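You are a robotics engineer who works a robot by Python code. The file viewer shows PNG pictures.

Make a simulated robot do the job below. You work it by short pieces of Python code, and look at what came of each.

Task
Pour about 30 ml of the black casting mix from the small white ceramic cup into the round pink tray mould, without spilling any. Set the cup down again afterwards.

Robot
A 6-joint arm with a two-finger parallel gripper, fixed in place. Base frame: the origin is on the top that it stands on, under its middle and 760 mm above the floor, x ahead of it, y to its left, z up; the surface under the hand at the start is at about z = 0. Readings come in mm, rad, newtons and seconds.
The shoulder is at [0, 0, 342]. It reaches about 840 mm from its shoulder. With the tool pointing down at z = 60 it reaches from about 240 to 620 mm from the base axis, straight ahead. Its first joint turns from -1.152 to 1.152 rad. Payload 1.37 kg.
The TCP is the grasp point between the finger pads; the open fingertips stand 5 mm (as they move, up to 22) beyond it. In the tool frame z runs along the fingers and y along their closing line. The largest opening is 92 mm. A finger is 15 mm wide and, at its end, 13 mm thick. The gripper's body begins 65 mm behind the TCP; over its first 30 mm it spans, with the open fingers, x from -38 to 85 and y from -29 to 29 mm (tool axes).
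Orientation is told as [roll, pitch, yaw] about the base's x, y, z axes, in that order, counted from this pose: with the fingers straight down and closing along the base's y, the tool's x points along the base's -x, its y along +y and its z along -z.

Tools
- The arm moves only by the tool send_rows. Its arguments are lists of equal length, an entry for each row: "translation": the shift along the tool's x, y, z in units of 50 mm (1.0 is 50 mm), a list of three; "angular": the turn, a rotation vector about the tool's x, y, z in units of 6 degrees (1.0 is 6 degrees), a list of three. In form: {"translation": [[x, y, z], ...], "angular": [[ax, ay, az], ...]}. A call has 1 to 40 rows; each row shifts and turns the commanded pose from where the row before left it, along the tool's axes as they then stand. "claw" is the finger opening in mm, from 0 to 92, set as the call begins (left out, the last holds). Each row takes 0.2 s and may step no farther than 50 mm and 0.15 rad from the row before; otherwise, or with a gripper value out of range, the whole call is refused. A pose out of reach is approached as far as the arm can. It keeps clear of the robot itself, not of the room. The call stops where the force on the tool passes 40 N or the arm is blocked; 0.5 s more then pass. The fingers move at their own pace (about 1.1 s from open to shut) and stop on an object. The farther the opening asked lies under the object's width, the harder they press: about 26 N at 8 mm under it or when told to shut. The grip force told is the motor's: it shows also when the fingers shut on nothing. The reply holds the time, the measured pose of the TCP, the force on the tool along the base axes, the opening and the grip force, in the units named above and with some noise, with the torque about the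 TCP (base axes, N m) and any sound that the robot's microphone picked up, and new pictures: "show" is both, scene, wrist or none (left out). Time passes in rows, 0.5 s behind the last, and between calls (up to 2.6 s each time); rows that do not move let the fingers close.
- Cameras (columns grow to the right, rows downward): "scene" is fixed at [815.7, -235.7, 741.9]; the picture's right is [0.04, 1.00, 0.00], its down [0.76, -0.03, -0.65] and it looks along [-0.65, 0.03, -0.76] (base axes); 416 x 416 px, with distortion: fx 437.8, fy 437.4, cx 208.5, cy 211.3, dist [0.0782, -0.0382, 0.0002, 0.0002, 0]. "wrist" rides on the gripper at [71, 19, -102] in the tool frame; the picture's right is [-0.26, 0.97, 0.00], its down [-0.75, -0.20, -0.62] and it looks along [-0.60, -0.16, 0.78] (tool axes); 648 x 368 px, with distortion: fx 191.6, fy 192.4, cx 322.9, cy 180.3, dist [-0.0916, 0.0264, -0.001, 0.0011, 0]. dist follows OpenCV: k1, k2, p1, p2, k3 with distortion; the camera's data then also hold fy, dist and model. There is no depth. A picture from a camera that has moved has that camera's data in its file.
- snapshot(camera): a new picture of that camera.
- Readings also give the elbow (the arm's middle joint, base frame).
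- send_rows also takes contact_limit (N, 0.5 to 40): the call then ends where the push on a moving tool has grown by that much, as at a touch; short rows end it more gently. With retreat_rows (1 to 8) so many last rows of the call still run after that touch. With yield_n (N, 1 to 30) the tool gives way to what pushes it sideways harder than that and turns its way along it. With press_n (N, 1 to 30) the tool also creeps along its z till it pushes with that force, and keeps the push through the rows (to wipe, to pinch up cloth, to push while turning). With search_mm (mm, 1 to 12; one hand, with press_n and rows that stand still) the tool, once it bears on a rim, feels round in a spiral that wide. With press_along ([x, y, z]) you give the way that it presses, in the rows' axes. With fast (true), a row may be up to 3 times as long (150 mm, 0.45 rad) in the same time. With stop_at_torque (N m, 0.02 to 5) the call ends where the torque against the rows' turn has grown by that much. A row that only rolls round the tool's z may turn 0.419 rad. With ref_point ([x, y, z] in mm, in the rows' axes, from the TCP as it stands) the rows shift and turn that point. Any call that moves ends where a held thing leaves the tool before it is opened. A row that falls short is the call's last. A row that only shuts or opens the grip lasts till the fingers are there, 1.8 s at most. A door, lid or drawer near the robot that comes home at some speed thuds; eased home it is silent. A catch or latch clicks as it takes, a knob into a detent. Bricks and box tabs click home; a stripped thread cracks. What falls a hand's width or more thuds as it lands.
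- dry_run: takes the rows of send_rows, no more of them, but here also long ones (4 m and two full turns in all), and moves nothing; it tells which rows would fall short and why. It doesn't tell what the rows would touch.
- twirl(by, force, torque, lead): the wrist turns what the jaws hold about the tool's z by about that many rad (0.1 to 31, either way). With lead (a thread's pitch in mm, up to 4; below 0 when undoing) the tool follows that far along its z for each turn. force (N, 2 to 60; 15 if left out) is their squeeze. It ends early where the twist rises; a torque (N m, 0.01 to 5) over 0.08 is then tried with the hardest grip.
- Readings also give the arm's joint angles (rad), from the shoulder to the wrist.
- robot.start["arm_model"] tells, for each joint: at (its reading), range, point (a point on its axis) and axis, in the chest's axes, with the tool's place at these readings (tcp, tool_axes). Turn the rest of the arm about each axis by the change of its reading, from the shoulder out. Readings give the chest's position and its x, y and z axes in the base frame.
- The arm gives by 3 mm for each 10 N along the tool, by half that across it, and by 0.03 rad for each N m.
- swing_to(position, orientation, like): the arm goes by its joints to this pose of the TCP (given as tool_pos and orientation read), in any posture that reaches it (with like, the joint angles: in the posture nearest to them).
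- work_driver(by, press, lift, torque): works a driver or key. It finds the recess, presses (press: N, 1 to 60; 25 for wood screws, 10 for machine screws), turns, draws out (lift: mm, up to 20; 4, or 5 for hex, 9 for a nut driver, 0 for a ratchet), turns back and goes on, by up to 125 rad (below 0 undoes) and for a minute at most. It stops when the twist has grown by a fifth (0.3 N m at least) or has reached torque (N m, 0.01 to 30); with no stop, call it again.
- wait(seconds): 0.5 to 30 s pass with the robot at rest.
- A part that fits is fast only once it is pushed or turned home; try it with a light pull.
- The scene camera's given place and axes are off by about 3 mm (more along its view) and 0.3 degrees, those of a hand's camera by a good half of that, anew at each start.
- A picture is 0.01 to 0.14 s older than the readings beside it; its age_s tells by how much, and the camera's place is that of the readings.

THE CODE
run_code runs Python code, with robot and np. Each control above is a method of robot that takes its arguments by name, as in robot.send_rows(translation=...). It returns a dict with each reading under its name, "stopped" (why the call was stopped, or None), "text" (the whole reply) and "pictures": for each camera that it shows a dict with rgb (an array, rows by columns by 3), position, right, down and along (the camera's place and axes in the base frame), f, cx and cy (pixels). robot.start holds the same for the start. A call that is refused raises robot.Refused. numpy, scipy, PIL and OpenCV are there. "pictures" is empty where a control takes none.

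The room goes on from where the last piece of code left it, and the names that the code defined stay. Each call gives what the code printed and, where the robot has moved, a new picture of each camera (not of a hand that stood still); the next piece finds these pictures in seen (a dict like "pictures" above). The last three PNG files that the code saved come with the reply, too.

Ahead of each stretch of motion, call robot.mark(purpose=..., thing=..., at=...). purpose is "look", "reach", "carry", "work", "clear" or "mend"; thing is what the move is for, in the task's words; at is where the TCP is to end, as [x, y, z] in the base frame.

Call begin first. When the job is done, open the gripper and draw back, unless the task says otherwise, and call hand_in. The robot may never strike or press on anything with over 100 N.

Request:
begin()

```text
The code runs in /workdir/runs/start0.
time_s: 0.0
tool_pos: [282.1, -356.1, 259.4]
orientation: [-0.001, 0.0, 0.0]
ft_force: [-0.7, 0.7, -0.7]
torque: [-0.03, -0.01, -0.03]
finger_gap: 92.0
grip_force: 0.0
joint angles: [0.901, 0.595, 0.0, 1.719, 0.0, 0.827, -0.901]
elbow: [141.9, -174.9, 622.4]
chest position: [0.5, -0.3, 340.8]
chest axes: [[1.0, 0.0, 0.0], [0.0, 1.0, 0.0], [0.0, 0.0, 1.0]]
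at 0 s; pictures: scene, wrist
```

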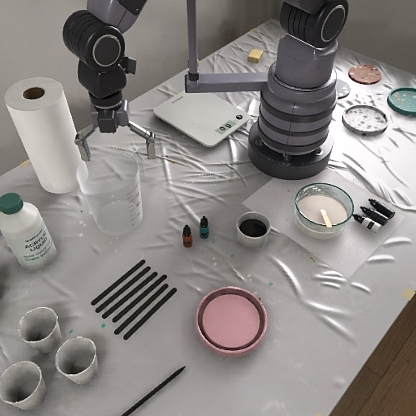

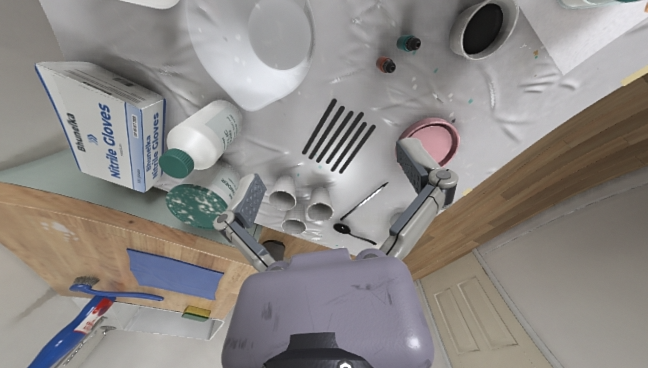

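```python
import cv2, json
from PIL import Image
print(robot.start.keys())
print(robot.start['text'])
print(robot.start['arm_model'])
for k,p in robot.start['pictures'].items():
    print(k,{a:b for a,b in p.items() if a!='rgb'})
def save(img,name,box=None,s=4,interp=cv2.INTER_CUBIC):
    if box is not None:
        x0,y0,x1,y1=box; img=img[y0:y1,x0:x1]
    im=cv2.resize(np.ascontiguousarray(img),None,fx=s,fy=s,interpolation=interp)
    Image.fromarray(im).save(name)
S0=robot.start['pictures']['scene'];W0=robot.start['pictures']['wrist']
save(S0['rgb'],'s0.png',s=2.5)
save(S0['rgb'],'s1.png',(170,190,300,370),s=6)
save(W0['rgb'],'w0.png',(360,0,560,200),s=5)
```

```text
dict_keys(['stopped', 'text', 'time_s', 'tool_pos', 'orientation', 'ft_force', 'torque', 'finger_gap', 'grip_force', 'joint angles', 'elbow', 'chest position', 'chest axes', 'pictures', 'arm_model'])
time_s: 0.0
tool_pos: [282.1, -356.1, 259.4]
orientation: [-0.001, 0.0, 0.0]
ft_force: [-0.7, 0.7, -0.7]
torque: [-0.03, -0.01, -0.03]
finger_gap: 92.0
grip_force: 0.0
joint angles: [0.901, 0.595, 0.0, 1.719, 0.0, 0.827, -0.901]
elbow: [141.9, -174.9, 622.4]
chest position: [0.5, -0.3, 340.8]
chest axes: [[1.0, 0.0, 0.0], [0.0, 1.0, 0.0], [0.0, 0.0, 1.0]]
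{'at': [0.89989, 0.59586, 0.0, 1.71897, -0.00017, 0.82694, -0.89989], 'range': [[-1.11701, 1.11701], [-1.46608, 2.05949], [0.0, 0.0], [0.03491, 2.56563], [-2.86234, 2.86234], [-2.00713, 2.00713], [-3.00197, 3.00197]], 'point': [[0.0, 0.0, -122.0], [0.0, 0.0, 0.0], [37.5, -47.3, 89.0], [140.7, -177.3, 279.5], [194.8, -245.4, 241.0], [282.4, -355.8, 111.3], [282.4, -355.8, 43.3]], 'axis': [[0.0, 0.0, -1.0], [0.7833, 0.6217, 0.0], [0.0, 0.0, 0.0], [0.7833, 0.6217, 0.0], [0.4574, -0.5763, -0.6772], [0.7832, 0.6217, -0.0001], [-0.0002, 0.0, -1.0]], 'slides': [False, False, False, False, False, False, False], 'tcp': [282.3, -355.8, -82.7], 'tool_axes': [[-1.0, -0.0001, 0.0002], [-0.0001, 1.0, 0.0], [-0.0002, 0.0, -1.0]]}
scene {'position': array([ 815.7, -235.7,  741.9]), 'right': array([0.0417, 0.9991, 0.    ]), 'down': array([ 0.7617, -0.0318, -0.6472]), 'along': array([-0.6466,  0.027 , -0.7623]), 'f': 437.8, 'cx': 208.5, 'cy': 211.3, 'fy': 437.4, 'dist': array([ 0.0782, -0.0382,  0.0002,  0.0002,  0.    ]), 'model': 'radial', 'age_s': 0.078}
wrist {'position': array([ 211.3, -337.1,  360.8]), 'right': array([2.615e-01, 9.652e-01, 8.000e-04]), 'down': array([ 0.7536, -0.2047,  0.6246]), 'along': array([ 0.603 , -0.1628, -0.781 ]), 'f': 191.6, 'cx': 322.9, 'cy': 180.3, 'fy': 192.4, 'dist': array([-0.0916,  0.0264, -0.001 ,  0.0011,  0.    ]), 'model': 'radial', 'age_s': 0.085}
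at 0 s; pictures: s0.png, s1.png, w0.png
```

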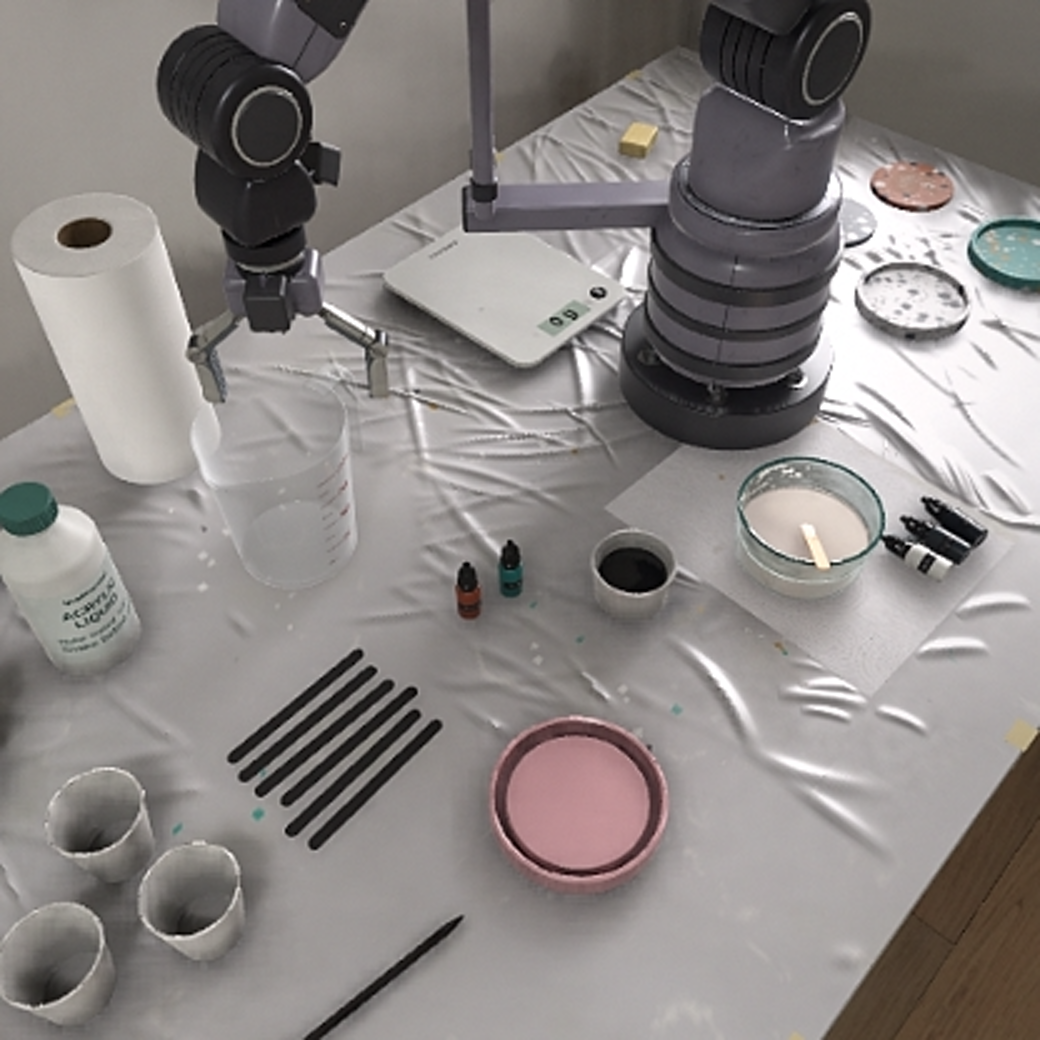

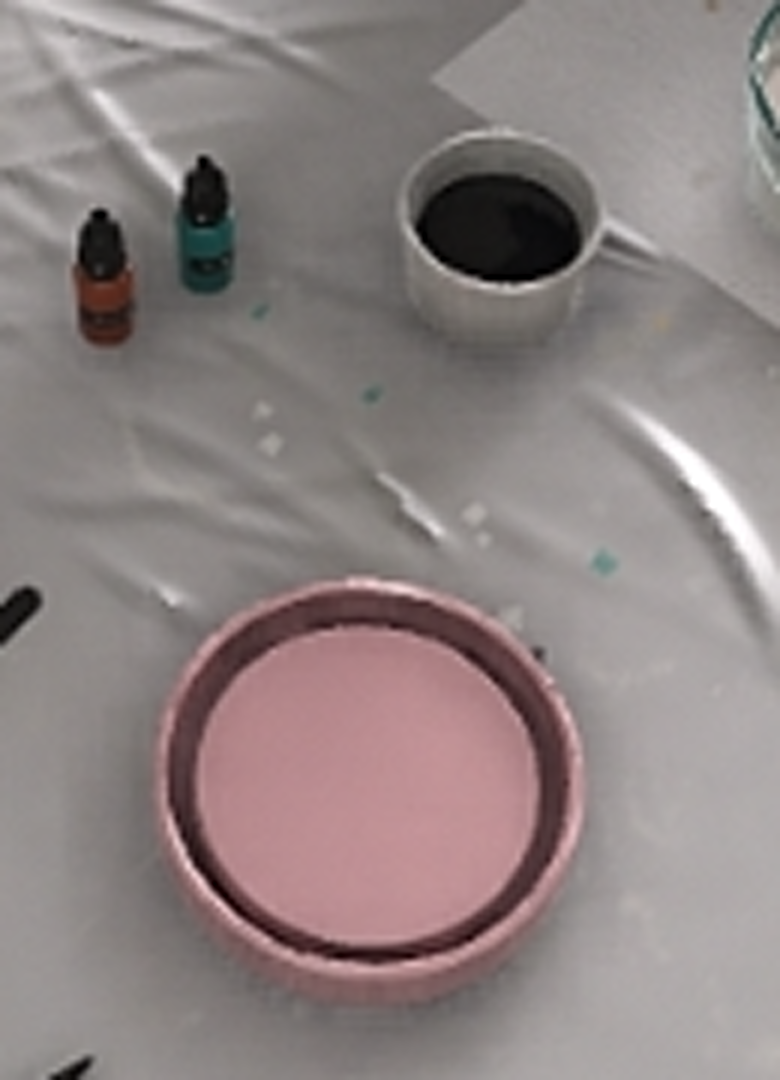

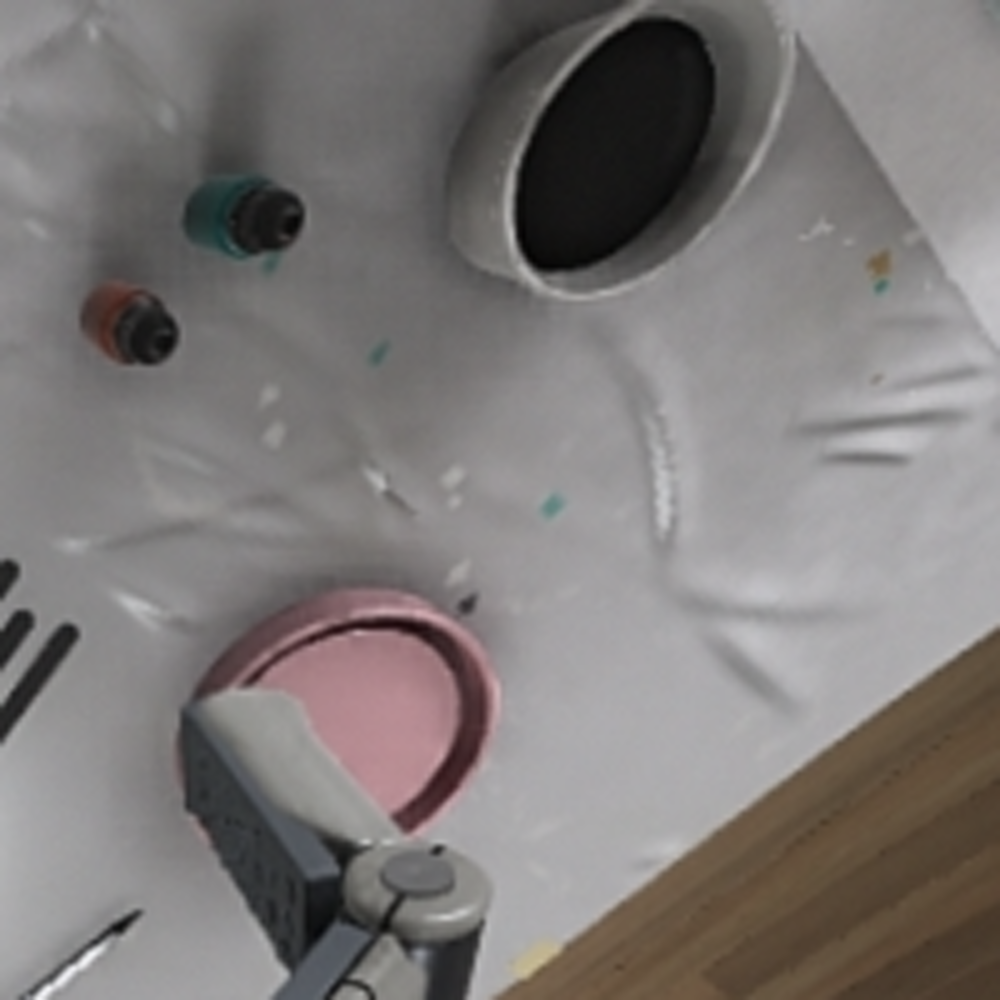

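```python
from scipy.spatial.transform import Rotation as Rot
from scipy.optimize import least_squares, brentq
def K(c): return np.array([[c['f'],0,c['cx']],[0,c.get('fy',c['f']),c['cy']],[0,0,1]])
def Rc(c):
    M=np.array([c['right'],c['down'],c['along']],float)
    u,s,vt=np.linalg.svd(M); return u@vt
def proj(c,P):
    P=np.atleast_2d(np.array(P,float))
    q=(P-c['position'])@Rc(c).T
    uv,_=cv2.projectPoints(q,np.zeros(3),np.zeros(3),K(c),np.array(c['dist'],float))
    return uv[:,0]
def ray(c,uv):
    uv=np.array(uv,float).reshape(-1,1,2)
    n=cv2.undistortPointsIter(uv,K(c),np.array(c['dist'],float),None,None,(cv2.TERM_CRITERIA_COUNT|cv2.TERM_CRITERIA_EPS,100,1e-9))[:,0]
    d=np.c_[n,np.ones(len(n))]@Rc(c)
    return d/np.linalg.norm(d,axis=1)[:,None]
def onz(c,uv,z):
    d=ray(c,uv); t=(z-c['position'][2])/d[:,2]
    return c['position']+d*t[:,None]
def tri(c1,u1,c2,u2):
    d1=ray(c1,u1)[0];d2=ray(c2,u2)[0]
    t=np.linalg.lstsq(np.c_[d1,-d2],c2['position']-c1['position'],rcond=None)[0]
    a=c1['position']+t[0]*d1;b=c2['position']+t[1]*d2
    return (a+b)/2,np.linalg.norm(a-b)
def avg(cam,n=6):
    L=[]
    for i in range(n):
        r=robot.snapshot(camera=cam); p=r['pictures'][cam]; L.append(p['rgb'].astype(float))
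    p=dict(p); p['rgb']=np.mean(L,0).round().astype(np.uint8); p['fl']=np.mean(L,0)
    return p,r
np.set_printoptions(precision=2,suppress=True,linewidth=150)
SA,r=avg('scene');WA,r=avg('wrist')
print(r['text'])
save(SA['rgb'],'s1.png',(228,204,280,256),s=18)
save(WA['rgb'],'w0.png',(440,0,530,70),s=11)
save(SA['rgb'],'s2.png',(188,278,276,366),s=11)
# flecks
for s,w in [((170+603/6,190+563/6),(360+553/5,506/5)),((170+372/6,190+395/6),(360+379/5,353/5)),((170+271/6,190+443/6),(360+274/5,433/5)),((170+204/6,190+161/6),(360+289/5,217/5)),((170+100/6,190+214/6),(360+162/5,341/5))]:
    print(tri(SA,np.array(s)-.5,WA,np.array(w)-.5))
```

```text
taken
(array([376.38, -97.16,   3.48]), np.float64(2.514915609514113))
(array([ 307.66, -166.35,    2.79]), np.float64(2.77817631698694))
(array([ 325.67, -201.68,    2.54]), np.float64(2.553312893133914))
(array([ 252.1 , -221.02,   63.25]), np.float64(2.820307422014732))
(array([ 273.85, -255.98,   63.59]), np.float64(2.9076005874126722))
at 0 s; pictures: s1.png, w0.png, s2.png
```

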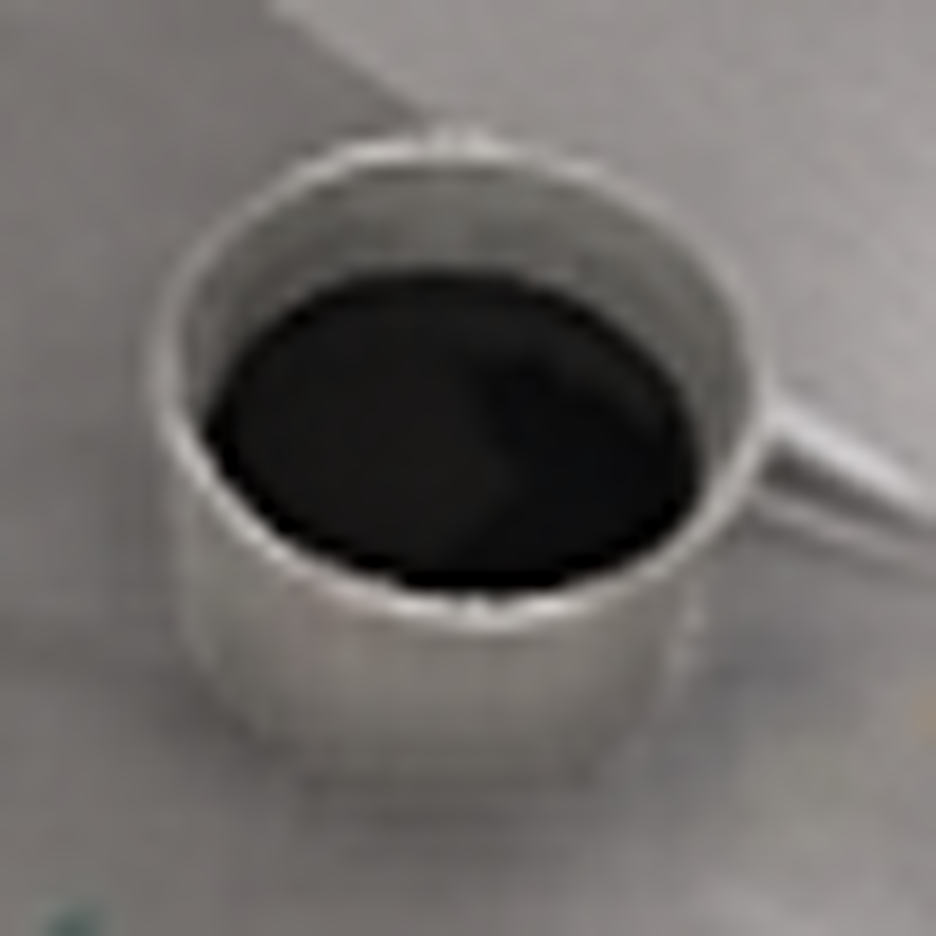

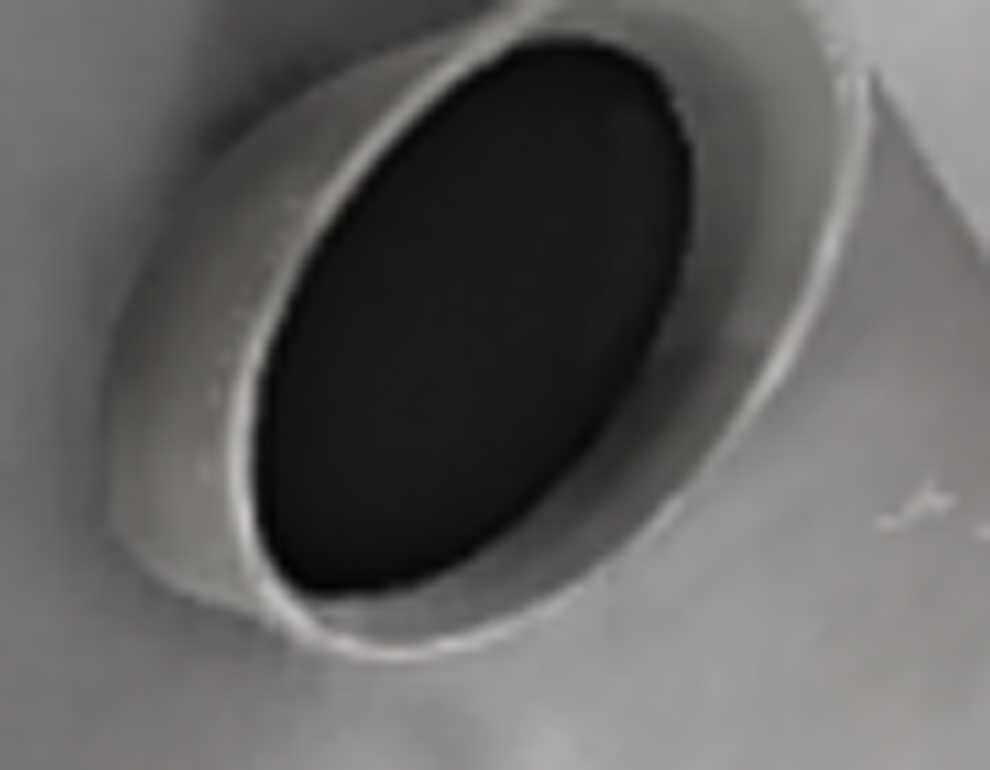

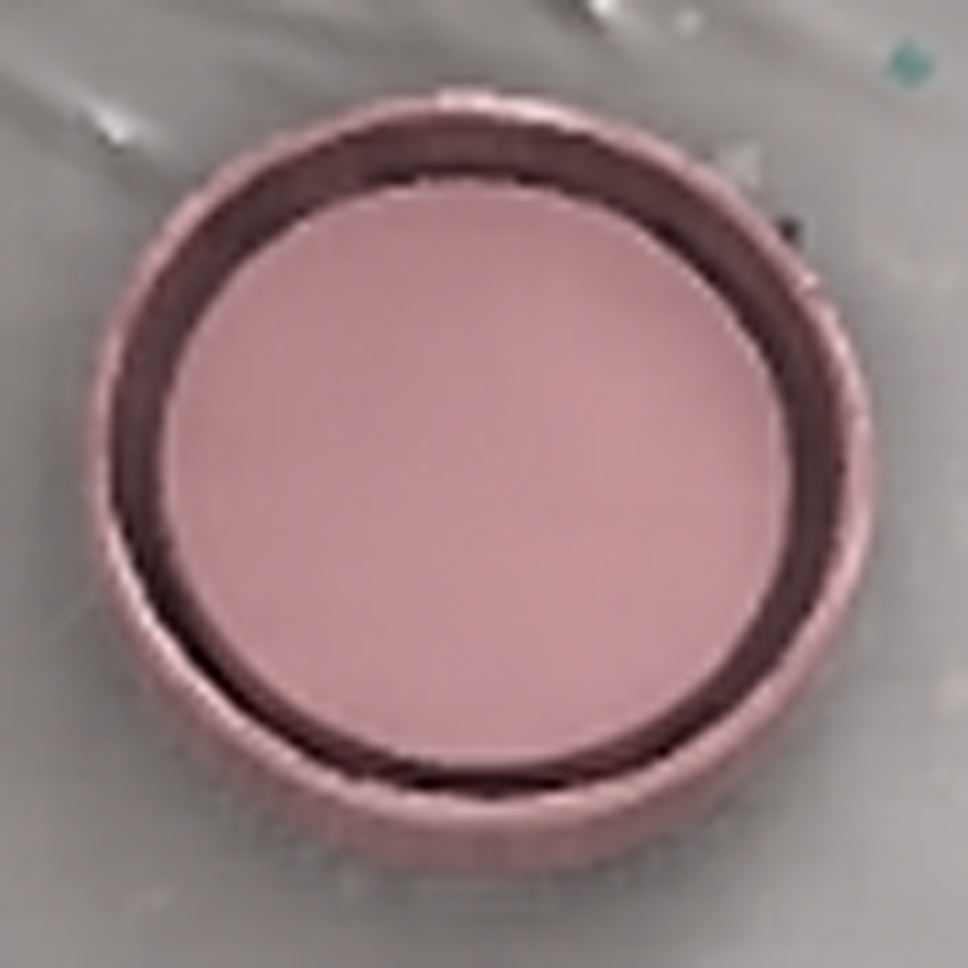

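```python
from scipy.ndimage import map_coordinates, gaussian_filter1d
def zp(pts,x0,y0,s): return np.array(pts,float)/s+[x0,y0]-0.5
def circ(c,r,n=200,R=np.eye(3),a0=0,a1=2*np.pi):
    a=np.linspace(a0,a1,n); return np.array(c)+(np.c_[np.cos(a),np.sin(a),0*a]*r)@R.T
def fitc(obs,p0,fix=None):
    def res(p):
        out=[]
        for c,uv in obs:
            P=onz(c,uv,p[2]); out.append(np.hypot(P[:,0]-p[0],P[:,1]-p[1])-p[3])
        if fix is not None:
            out.append(np.array([(p[i]-v)*100 for i,v in fix.items()]))
        return np.concatenate(out)
    s=least_squares(res,p0,loss='soft_l1',f_scale=0.5); return s.x,np.std(s.fun)
rimS=zp([(460,145),(330,160),(240,215),(175,310),(165,390),(200,470),(270,545),(370,597),(480,610),(600,590),(700,530),(765,420),(755,330),(690,230),(590,168)],228,204,18)
rimW=zp([(530,10),(420,90),(340,190),(270,320),(240,440),(255,560),(310,630),(400,655),(520,622),(640,540),(740,425),(815,290),(858,130)],440,0,11)
print(fitc([(SA,rimS),(WA,rimW)],[260,-115,50,35]))
liqS=zp([(215,420),(255,345),(330,290),(430,270),(540,287),(630,340),(685,410),(700,470)],228,204,18)
liqW=zp([(560,37),(630,52),(680,115),(695,200),(670,310),(610,425),(530,510),(430,578),(340,597)],440,0,11)
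print(fitc([(SA,liqS),(WA,liqW)],[260,-115,30,30]))
trS=zp([(470,100),(330,122),(200,208),(120,340),(100,460),(130,590),(220,720),(350,795),(490,813),(630,785),(760,695),(840,560),(858,450),(820,310),(730,195),(600,120)],188,278,11)
trW=zp([(250,660),(300,625),(370,610),(430,620),(475,660),(490,705),(475,765),(440,812)],360,0,5)
print(fitc([(SA,trS),(WA,trW)],[450,-170,20,58]))
inS=zp([(470,180),(330,208),(220,300),(163,450),(195,590),(300,710),(480,765),(640,725),(750,620),(790,480),(750,335),(640,225)],188,278,11)
inW=zp([(265,680),(310,645),(365,630),(420,643),(455,685),(458,730),(435,785),(400,818)],360,0,5)
print(fitc([(SA,inS),(WA,inW)],[450,-170,20,50]))
```

```text
(array([ 263.06, -120.75,   46.18,   33.41]), np.float64(0.9379808276401397))
(array([ 262.57, -119.94,   29.82,   28.17]), np.float64(1.0220820055528372))
(array([ 453.9 , -180.75,   21.45,   62.12]), np.float64(0.9740612985461877))
(array([ 455.97, -180.12,   17.94,   51.46]), np.float64(1.293541453405443))
at 0 s; pictures: none, as the robot has not moved
```

```python
R0=np.diag([-1.,1,-1])
def Rof(o): return Rot.from_euler('xyz',o).as_matrix()@R0
def Rtool(yaw,lean): # lean>0: hand leans to tool -x side
    return Rot.from_euler('z',yaw,degrees=True).as_matrix()@Rot.from_euler('y',lean,degrees=True).as_matrix()@R0
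def rows_from(p,R,poses):
    T=[];A=[]
    for q,Q in poses:
        T.append((R.T@(np.array(q)-p)/50).tolist()); A.append((Rot.from_matrix(R.T@Q).as_rotvec()/np.radians(6)).tolist())
        p=np.array(q,float);R=Q
    return T,A
p=np.array(robot.start['tool_pos']);R=Rof(robot.start['orientation'])
for yaw in (0,-25,-60,-90):
    Rg=Rtool(yaw,32); g=np.array([263,-120,28.])
    d=-np.array([np.cos(np.radians(yaw)),np.sin(np.radians(yaw)),0])
    poses=[(g-Rg[:,2]*90,Rg),(g,Rg),(g+[0,0,50],Rg),(np.array([454,-181,75])-d*25,Rg),(np.array([454,-181,75])-d*25,Rtool(yaw,-25))]
    T,A=rows_from(p,R,poses)
    print(yaw,Rg[:,2],robot.dry_run(translation=T,angular=A)['text'])
# neighbours
print('bowl',onz(SA,[(295,203),(354,208),(323,183),(326,227)],50))
print('jug',tri(SA,(80,176),WA,(250,108)),onz(SA,[(140,165),(78,178),(110,193),(115,150)],130))
save(WA['rgb'],'w0.png',s=2)
```

```text
0 [-0.53  0.   -0.85] every row is in reach
-25 [-0.48  0.22 -0.85] would fall short: row 5 (row 5: the arm can't take that pose from this posture; short by 0.0 mm and 0.087 rad; another posture of the arm reaches the last pose)
-60 [-0.26  0.46 -0.85] every row is in reach
-90 [-0.    0.53 -0.85] every row is in reach
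bowl [[213.52 -28.72  50.  ]
 [232.4   90.    50.  ]
 [158.25  41.67  50.  ]
 [279.82  21.98  50.  ]]
jug (array([ 249.24, -431.82,  177.74]), np.float64(22.1622256977912)) [[ 168.93 -346.42  130.  ]
 [ 201.06 -464.22  130.  ]
 [ 243.44 -398.48  130.  ]
 [ 122.15 -400.46  130.  ]]
at 0 s; pictures: scene, wrist, w0.png
```

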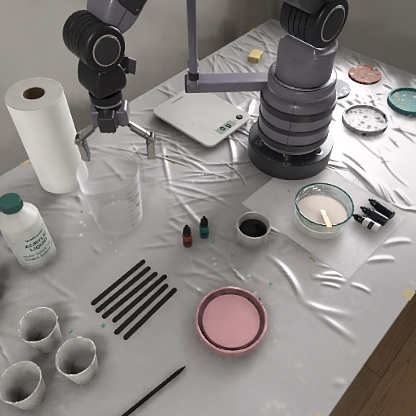

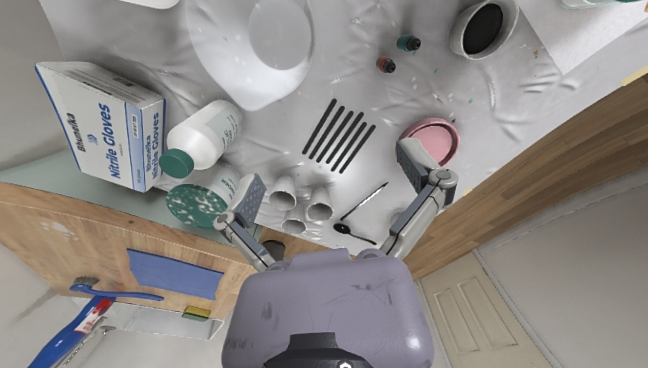

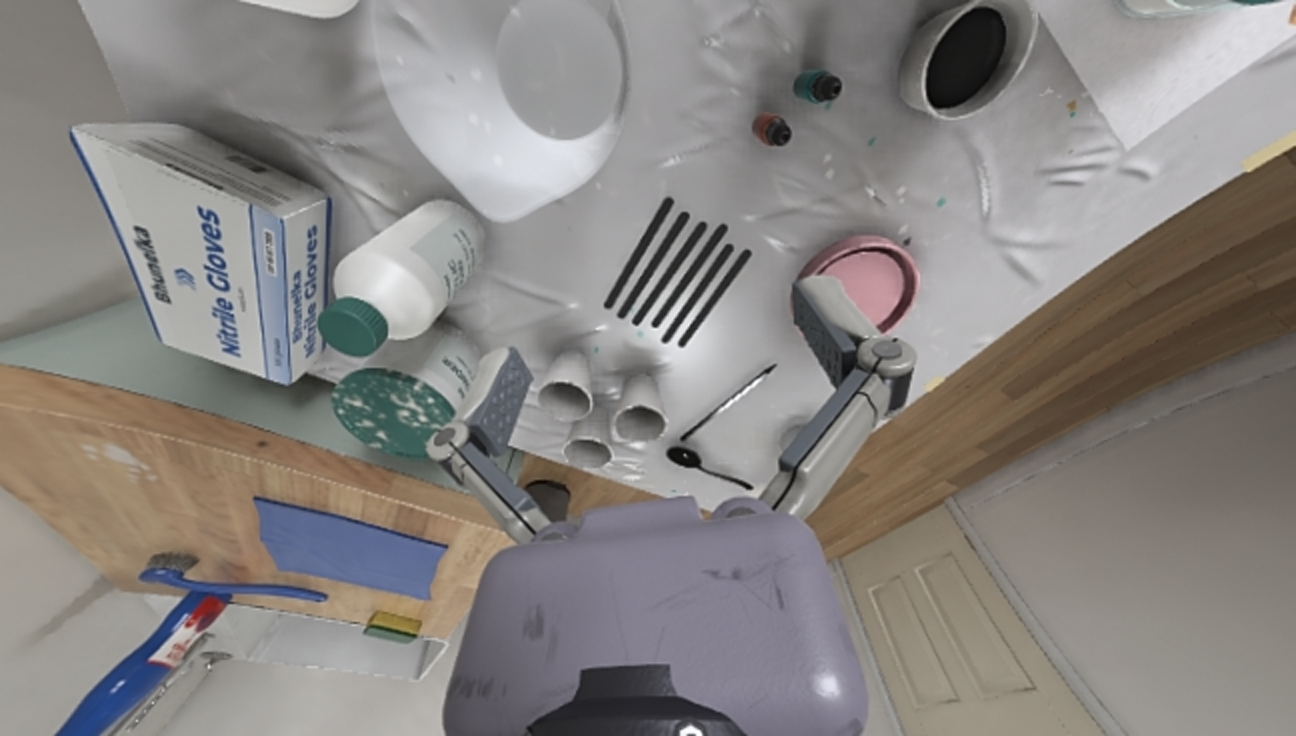

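```python
AM=robot.start['arm_model'];CH=np.array([0,0,342.])
def fk(q):
    p=np.array(AM['tcp'],float);R=np.array(AM['tool_axes']).T
    for i in range(6,-1,-1):
        if i==2: continue
        ax=np.array(AM['axis'][i]);ax/=np.linalg.norm(ax);pt=np.array(AM['point'][i])
        Q=Rot.from_rotvec(ax*(q[i]-AM['at'][i])).as_matrix(); p=pt+Q@(p-pt);R=Q@R
    return p+CH,R
def ik(p,R,q0):
    def f(q):
        a,b=fk(q); return np.r_[(a-p)/200,Rot.from_matrix(b.T@R).as_rotvec(),q[2]]
    return least_squares(f,q0).x
for yaw in (0,-50,-60,-70,-80,-90):
    Rg=Rtool(yaw,30); g=np.array([263,-120,28.])
    d=-np.array([np.cos(np.radians(yaw)),np.sin(np.radians(yaw)),0])
    poses=[(g-Rg[:,2]*90,Rg),(g,Rg),(np.array([454,-181,75])-d*25,Rg),(np.array([454,-181,75])-d*25,Rtool(yaw,-25))]
    q=np.array(AM['at']);print(yaw)
    for a,b in poses:
        q=ik(a,b,q);print('  ',q)
```

```text
0
   [ 0.29  0.93  0.    1.89 -0.19  0.83 -0.12]
   [ 0.32  1.11  0.    1.98 -0.3   0.57 -0.03]
   [ 0.3   1.37 -0.    0.82 -0.15  1.45 -0.25]
   [ 0.43  1.   -0.    1.82 -1.14 -0.19  0.74]
-50
   [ 0.57  0.93 -0.    1.9   0.2   0.83  0.12]
   [ 0.54  1.11 -0.    1.98  0.31  0.57  0.03]
   [ 0.48  1.35 -0.    0.87  0.2   1.41  0.32]
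   [ 0.32  1.01  0.    1.8   1.36 -0.23 -0.85]
-60
   [ 0.63  0.92 -0.    1.93  0.29  0.8   0.16]
   [0.58 1.1  0.   2.01 0.45 0.55 0.03]
   [0.51 1.32 0.   0.95 0.27 1.34 0.41]
   [ 0.3   1.02  0.    1.78  1.63 -0.29 -0.94]
-70
   [ 0.68  0.91 -0.    1.98  0.38  0.75  0.19]
   [ 0.62  1.1  -0.    2.04  0.6   0.52  0.  ]
   [0.54 1.28 0.   1.05 0.34 1.25 0.5 ]
   [ 0.29  1.02  0.    1.75  1.85 -0.36 -0.97]
-80
   [ 0.73  0.89 -0.    2.04  0.5   0.7   0.2 ]
   [ 0.66  1.1   0.    2.08  0.78  0.5  -0.05]
   [ 0.56  1.24 -0.    1.15  0.42  1.15  0.58]
   [ 0.27  1.04  0.    1.71  2.02 -0.44 -0.98]
-90
   [ 0.78  0.88 -0.    2.1   0.63  0.65  0.19]
   [ 0.69  1.09 -0.    2.12  1.    0.48 -0.13]
   [ 0.59  1.2  -0.    1.26  0.5   1.05  0.65]
   [ 0.27  1.05 -0.    1.66  2.16 -0.51 -0.95]
at 0 s; pictures: none, as the robot has not moved
```

```python
from scipy.spatial.transform import Slerp
cmd={'p':np.array([282.3,-355.9,259.3]),'R':R0.copy()}
def ease(n): 
    t=np.arange(1,n+1)/n; return t*t*(3-2*t)
def send(poses,**kw):
    T,A=rows_from(cmd['p'],cmd['R'],poses)
    r=robot.send_rows(translation=T,angular=A,**kw)
    if r['stopped'] is None: cmd['p'],cmd['R']=np.array(poses[-1][0],float),poses[-1][1]
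    else: cmd['p'],cmd['R']=np.array(r['tool_pos']),Rof(r['orientation'])
    return r
def rep(r):
    print(r['text']); print('err',np.array(r['tool_pos'])-cmd['p'],np.degrees(Rot.from_matrix(Rof(r['orientation'])@cmd['R'].T).as_rotvec()))
Rg=Rtool(-90,30); g=np.array([263,-120,33.])
pre=g-Rg[:,2]*65
p0=cmd['p'].copy()
poses=[]
for s in ease(19):
    q=p0+(pre-p0)*s; q[2]+=25*np.sin(np.pi*s)
    poses.append((q,Rtool(-90*s,30*s)))
T,A=rows_from(cmd['p'],cmd['R'],poses); print(np.linalg.norm(A,axis=1).max()*np.radians(6),robot.dry_run(translation=T,angular=A)['text'])
robot.mark(purpose='reach',thing='small white ceramic cup',at=g.tolist())
r=send(poses,claw=92);rep(r)
WB,_=avg('wrist');SB,_=avg('scene',3)
print({a:b for a,b in WB.items() if a not in('rgb','fl')})
save(WB['rgb'],'w0.png',s=2)
u=proj(WB,[263,-120,35])[0].astype(int);print(u)
save(WB['rgb'],'w1.png',(u[0]-55,u[1]-55,u[0]+55,u[1]+55),s=9)
```

```text
0.13058921097364404 every row is in reach
time_s: 4.1
tool_pos: [261.8, -153.2, 88.5]
orientation: [-0.004, 0.525, -1.573]
ft_force: [0.3, 0.2, 0.8]
torque: [0.0, 0.01, -0.03]
finger_gap: 92.0
grip_force: 0.1
joint angles: [0.759, 0.922, 0.0, 2.121, 0.695, 0.597, 0.136]
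elbow: [220.4, -207.3, 534.2]
joints allow a turn about the tool's z of: [2.793, -3.142]
chest position: [0.5, -0.3, 340.8]
chest axes: [[1.0, 0.0, 0.0], [0.0, 1.0, 0.0], [0.0, 0.0, 1.0]]
err [-1.2  -0.7  -0.79] [ 0.08  0.2  -0.01]
{'position': array([ 281. , -142. ,  213.3]), 'right': array([ 0.96, -0.23, -0.14]), 'down': array([-0.2 , -0.96,  0.17]), 'along': array([-0.17, -0.13, -0.98]), 'f': 191.6, 'cx': 322.9, 'cy': 180.3, 'fy': 192.4, 'dist': array([-0.09,  0.03, -0.  ,  0.  ,  0.  ]), 'model': 'radial', 'age_s': 0.085}
[324 128]
at 4 s; pictures: scene, wrist, w0.png, w1.png
```

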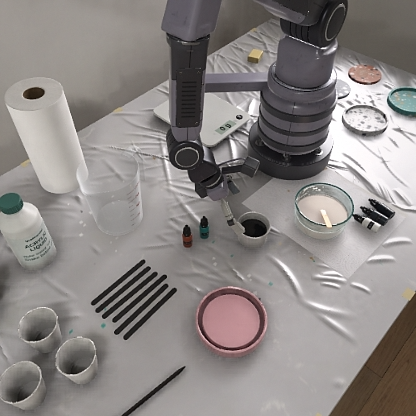

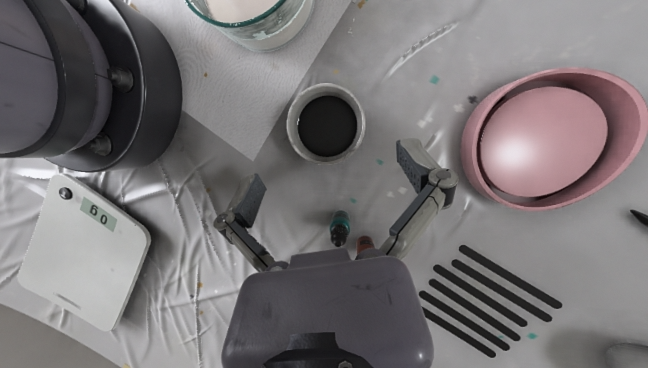

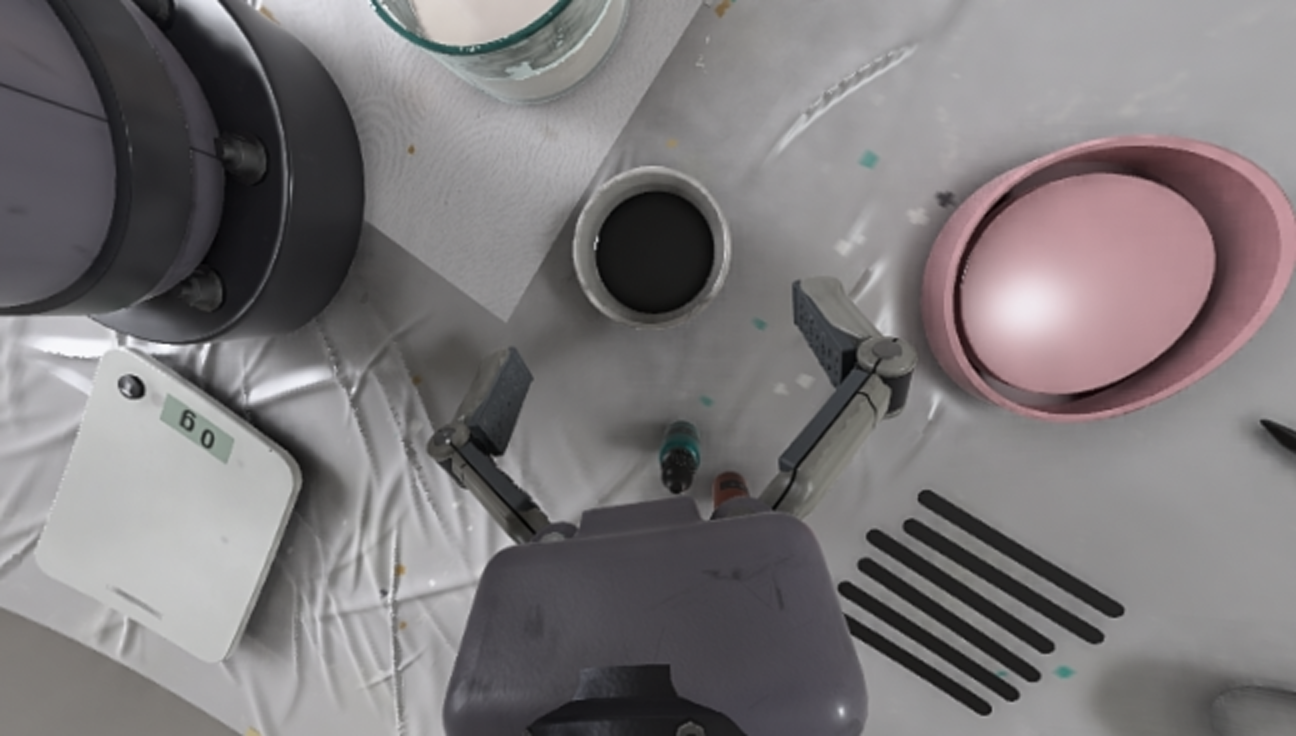

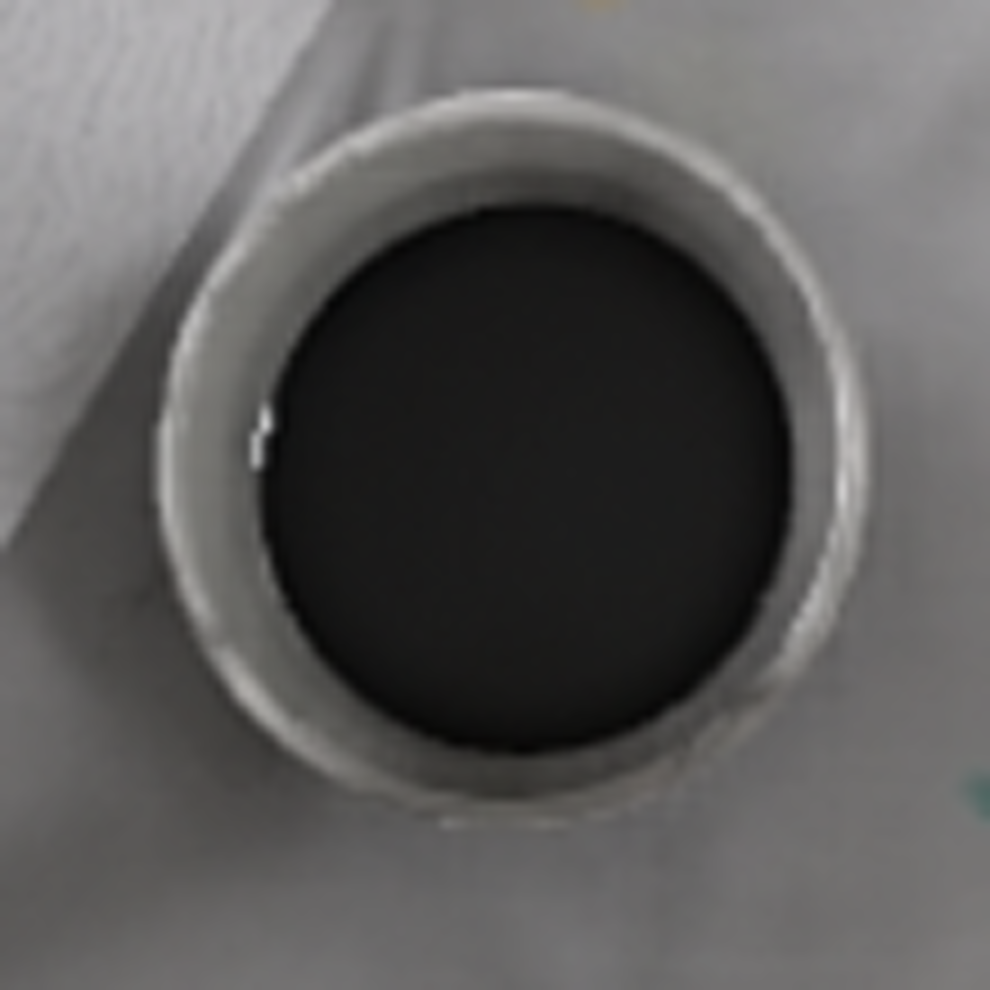

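```python
def gray(c): return c['fl'].mean(2) if 'fl' in c else c['rgb'].astype(float).mean(2)
def samp(G,uv): return map_coordinates(G,[uv[...,1],uv[...,0]],order=3,mode='nearest')
def edges(c,P,mode,w=3,G=None,minc=10):
    G=gray(c) if G is None else G
    uv=proj(c,P);t=np.gradient(uv,axis=0);t/=np.linalg.norm(t,axis=1)[:,None];n=np.c_[t[:,1],-t[:,0]]
    cen=uv.mean(0); sg=np.sign(((uv-cen)*n).sum(1).mean()); n*=sg
    s=np.arange(-w,w+.01,.05);out=[]
    V=samp(G,uv[:,None,:]+n[:,None,:]*s[None,:,None])
    for u,m,v in zip(uv,n,V):
        if not(w<u[0]<G.shape[1]-w-1 and w<u[1]<G.shape[0]-w-1): continue
        d=gaussian_filter1d(v,8,order=1,mode='nearest')*20
        f={'up':d,'down':-d,'ridge':gaussian_filter1d(v,6,mode='nearest')-max(v[0],v[-1])}[mode]
        i=np.argmax(f)
        if f[i]>minc and 3<i<len(s)-4: out.append(u+m*s[i])
    return np.array(out)
def blob(c,u,w=5):
    I=c['fl'];x,y=int(round(u[0])),int(round(u[1]))
    p=I[y-w:y+w+1,x-w:x+w+1];m=p[...,1]-p[...,0];m=m-np.median(m);m=np.clip(m-0.3*m.max(),0,None)
    yy,xx=np.mgrid[y-w:y+w+1,x-w:x+w+1];return np.array([(m*xx).sum(),(m*yy).sum()])/m.sum()
fl0=[onz(WB,u,0)[0] for u in [(434.5,79.5),(380,162),(353,200),(532,336)]]
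views=[SA,WA,WB]
FL=[[blob(c,proj(c,P)[0]) for c in views] for P in fl0]
for P,f in zip(fl0,FL): print(P,[a-proj(c,P)[0] for a,c in zip(f,views)])
rimB=zp([(520,103),(380,140),(240,250),(172,400),(180,560),(260,705),(400,795),(520,812),(700,770),(810,650),(855,480),(820,310),(730,185),(620,120)],u[0]-55,u[1]-55,9)
liqB=edges(WB,circ([264,-120,30],28.5,90),'up',4)
print(fitc([(WB,rimB),(WA,rimW)],[260,-115,50,35]),fitc([(WB,rimB),(SA,rimS)],[260,-115,50,35]))
print(fitc([(WB,liqB),(WA,liqW)],[260,-115,30,35]),fitc([(WB,liqB),(SA,liqS)],[260,-115,30,35]))
save(WB['rgb'],'w1.png',(450,55,648,220),s=6)
save(WB['rgb'],'w2.png',(410,235,580,368),s=6)
save(WA['rgb'],'w3.png',(290,90,390,185),s=10)
```

```text
[379.57 -94.26   0.  ] [array([-1.86, -1.89]), array([ 0.55, -1.01]), array([-0.31,  0.09])]
[ 309.99 -164.59    0.  ] [array([-1.44, -1.38]), array([ 0.65, -1.19]), array([-0.49, -0.36])]
[ 272.82 -200.41    0.  ] [array([-1.72, -1.05]), array([-0.55, -0.87]), array([-0.14,  0.17])]
[ 450.74 -410.57    0.  ] [array([-0.39, -1.2 ]), array([ 0.54, -0.68]), array([-0.24, -0.37])]
(array([ 263.51, -117.31,   42.52,   33.49]), np.float64(0.6590198425189351)) (array([ 264.04, -120.39,   46.7 ,   33.61]), np.float64(1.2893435601442673))
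(array([ 264.02, -117.46,   26.55,   28.72]), np.float64(0.8736156037667411)) (array([ 264.55, -118.23,   31.67,   27.92]), np.float64(1.07942345746189))
at 4 s; pictures: w1.png, w2.png, w3.png
```

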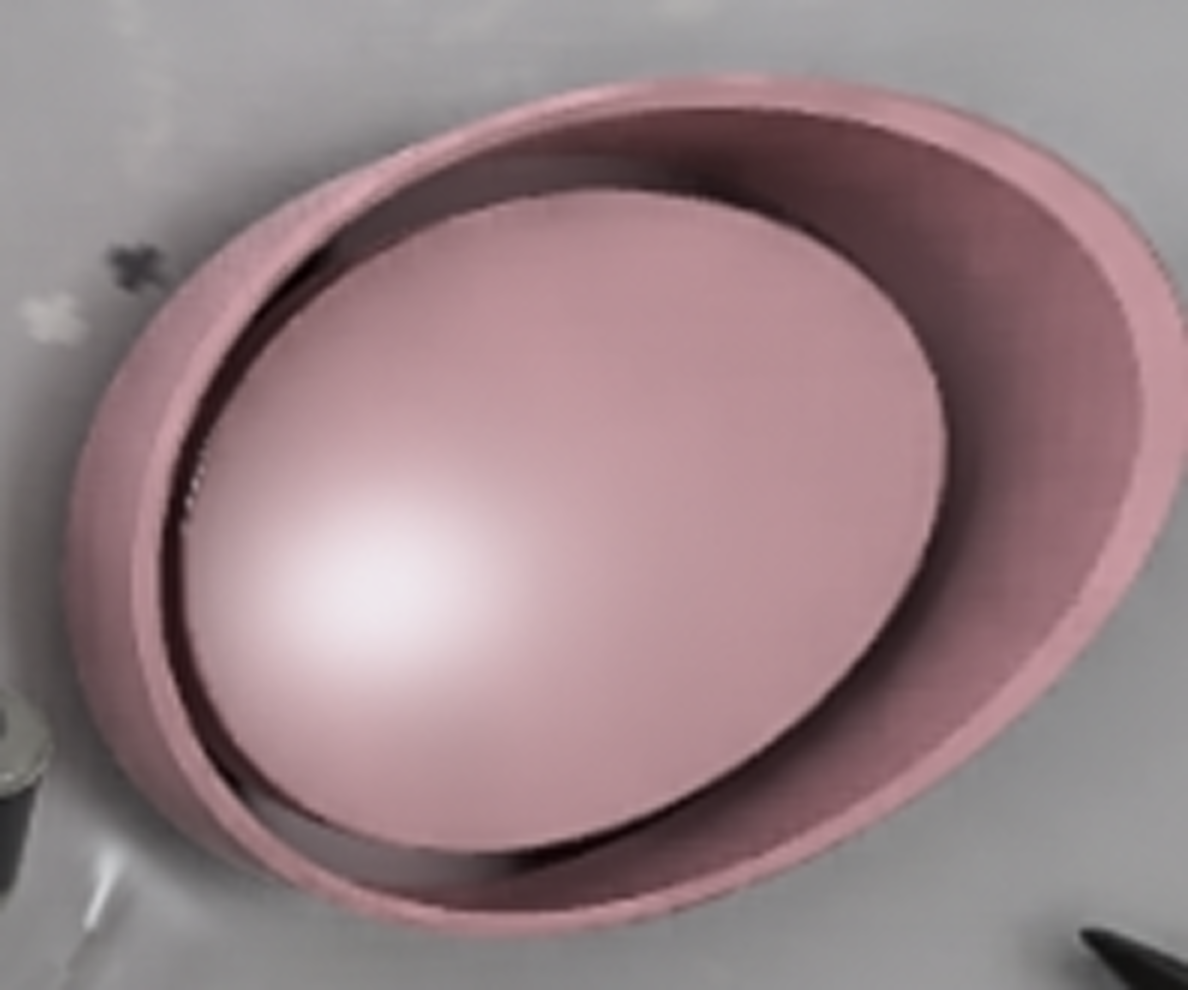

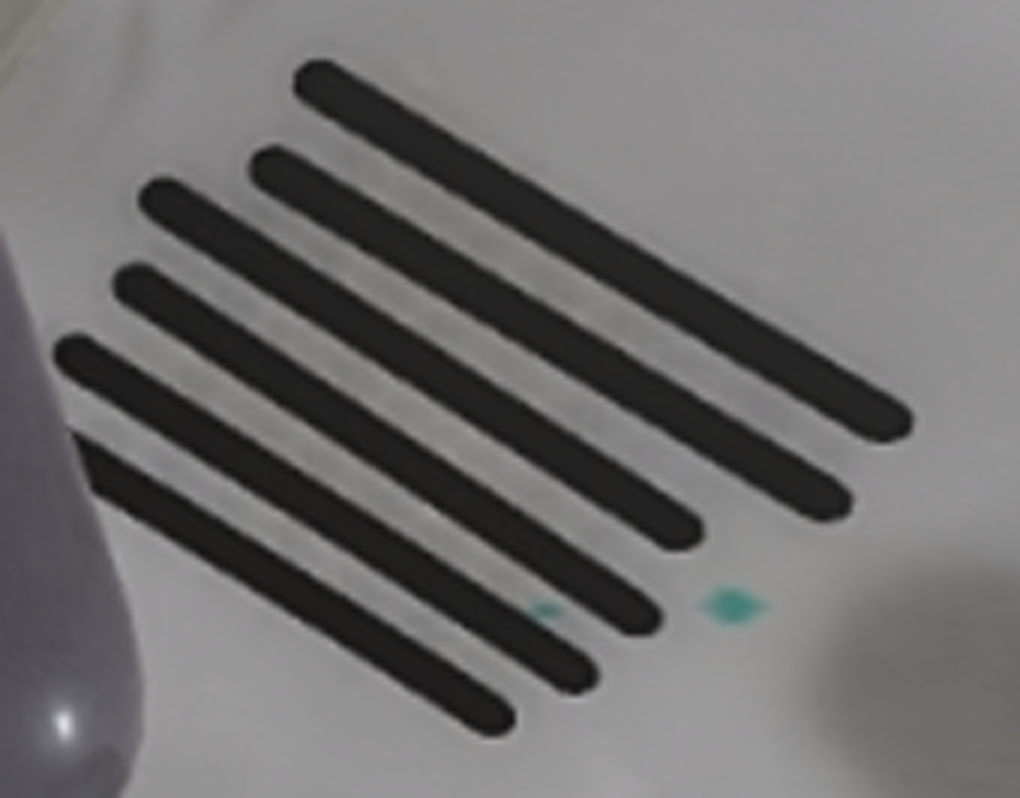

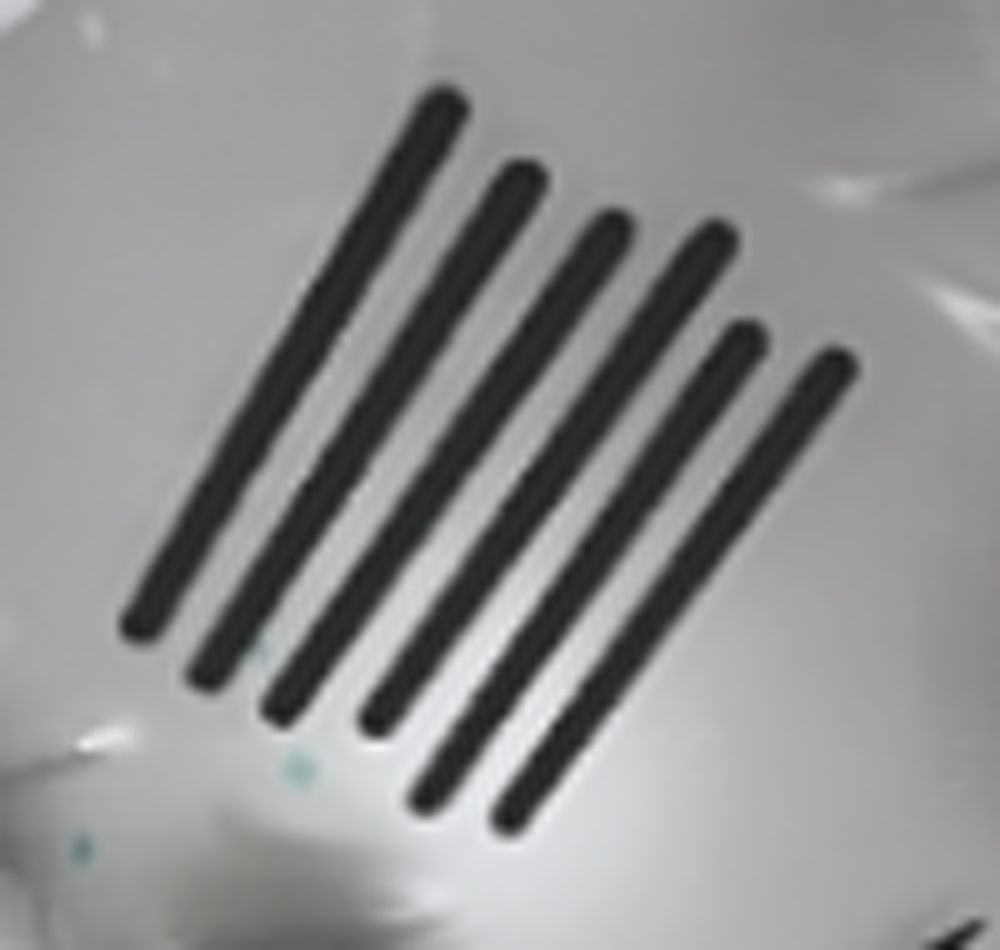

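```python
def adj(c,t,w):
    R=Rc(c); d=dict(c); d['position']=c['position']+t@R
    M=Rot.from_rotvec(np.radians(w)).as_matrix().T@R
    d['right'],d['down'],d['along']=M; return d
stB=zp([(320,83),(275,169),(164,200),(137,286),(77,356),(884,420),(824,499),(677,529),(636,615),(573,673),(490,717)],410,235,6)
stA=zp([(835,370),(745,342),(716,242),(611,231),(524,182),(510,816),(428,796),(378,718),(283,707),(207,672),(143,622)],290,90,10)
stS=np.array([(437,724),(414,715),(411,692),(388,685),(371,671),(315,844),(291,831),(286,801),(261,791),(244,775),(234,757)])/2.5-.5
pts=[[(0,f[0],.3),(1,f[1],.3),(2,f[2],.3)] for f in FL]+[[(0,s,.6),(1,a,.3),(2,b,.3)] for s,a,b in zip(stS,stA,stB)]
zpr=[0]*4+[2]*11
trB=edges(WB,circ(*[[455,-178,21],60],120),'up',5)
trBm=zp([(740,108),(900,135),(1050,210),(1130,330),(1138,450),(1080,610),(950,745),(780,845),(600,900),(480,910),(330,880),(220,780),(165,620),(170,480),(230,340),(350,225),(480,155),(620,117)],450,55,6)
inB=zp([(600,188),(740,210),(870,288),(940,400),(930,540),(850,670),(720,775),(580,835),(460,852),(330,825),(230,740),(185,600),(215,430),(310,305),(450,215)],450,55,6)
trSm=zp([(470,113),(330,137),(210,217),(130,345),(110,460),(137,580),(225,705),(355,780),(490,800),(625,773),(750,688),(828,560),(845,450),(810,318),(722,205),(597,133)],188,278,11)
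trWm=zp([(255,668),(305,632),(370,617),(425,628),(467,665),(481,705),(468,762),(432,808)],360,0,5)
circs={'rim':([(0,rimS),(1,rimW),(2,rimB)],[264,-118,44,33.5]),'liq':([(0,liqS),(1,liqW),(2,liqB[::4])],[264,-118,28,28.5]),
 'tr':([(0,trSm),(1,trWm),(2,trBm)],[455,-178,20,60]),'in':([(0,inS),(1,inW),(2,inB)],[455,-178,15,52])}
def cams(x): return [adj(SA,x[0:3],x[3:6]),adj(WA,x[6:9]+x[12:15],x[9:12]+x[15:18]),adj(WB,x[6:9]+x[18:21],x[9:12]+x[21:24])]
def res(x):
    C=cams(x);o=[x[0:3]/[3,3,5],x[3:6]/.3,x[6:9]/[1.7,1.7,2.5],x[9:12]/.2,x[12:15]/.3,x[15:18]/.06,x[18:21]/.3,x[21:24]/.06]
    k=24
    for nm,(ob,_) in circs.items():
        p=x[k:k+4];k+=4
        for i,uv in ob:
            P=onz(C[i],uv,p[2]);o.append((np.hypot(P[:,0]-p[0],P[:,1]-p[1])-p[3])/(.6 if i<2 else .35))
    o.append((x[24:26]-x[28:30])/.1);o.append((x[32:34]-x[36:38])/.1)
    zt=x[k];k+=1;o.append([zt/1.5])
    for ob,z in zip(pts,zpr):
        P=x[k:k+3];k+=3;o.append([(P[2]-z-zt)/.5])
        for i,uv,s in ob:o.append((proj(C[i],P)[0]-uv)/s)
    return np.concatenate(o)
x0=np.r_[np.zeros(24),np.concatenate([v[1] for v in circs.values()]),0,np.concatenate([onz(WB,ob[2][1],z)[0] for ob,z in zip(pts,zpr)])]
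sol=least_squares(res,x0,loss='soft_l1');X=sol.x
sd=np.sqrt(np.diag(np.linalg.inv(sol.jac.T@sol.jac)))
print(np.std(sol.fun));print(X[:24].reshape(4,6));print(sd[:12]);print(X[24:40].reshape(4,4),X[40]);print(sd[24:41])
```

```text
1.3315109159355987
[[ 1.23  0.6   1.14 -0.07  0.1   0.22]
 [ 0.38  0.79  0.52 -0.06 -0.1  -0.11]
 [ 0.02 -0.01  0.01 -0.01  0.   -0.03]
 [-0.01  0.03 -0.01 -0.   -0.01  0.02]]
[2.32 2.31 2.38 0.15 0.16 0.19 0.8  0.92 1.23 0.11 0.11 0.18]
[[ 263.74 -118.6    42.96   33.55]
 [ 263.75 -118.55   26.32   28.64]
 [ 455.62 -179.05   20.59   59.48]
 [ 455.6  -178.92   13.44   51.15]] 0.25888889417566213
[0.71 0.82 1.33 0.15 0.71 0.82 1.46 0.18 0.68 0.63 1.26 0.22 0.68 0.63 1.26 0.19 1.27]
at 4 s; pictures: none, as the robot has not moved
```

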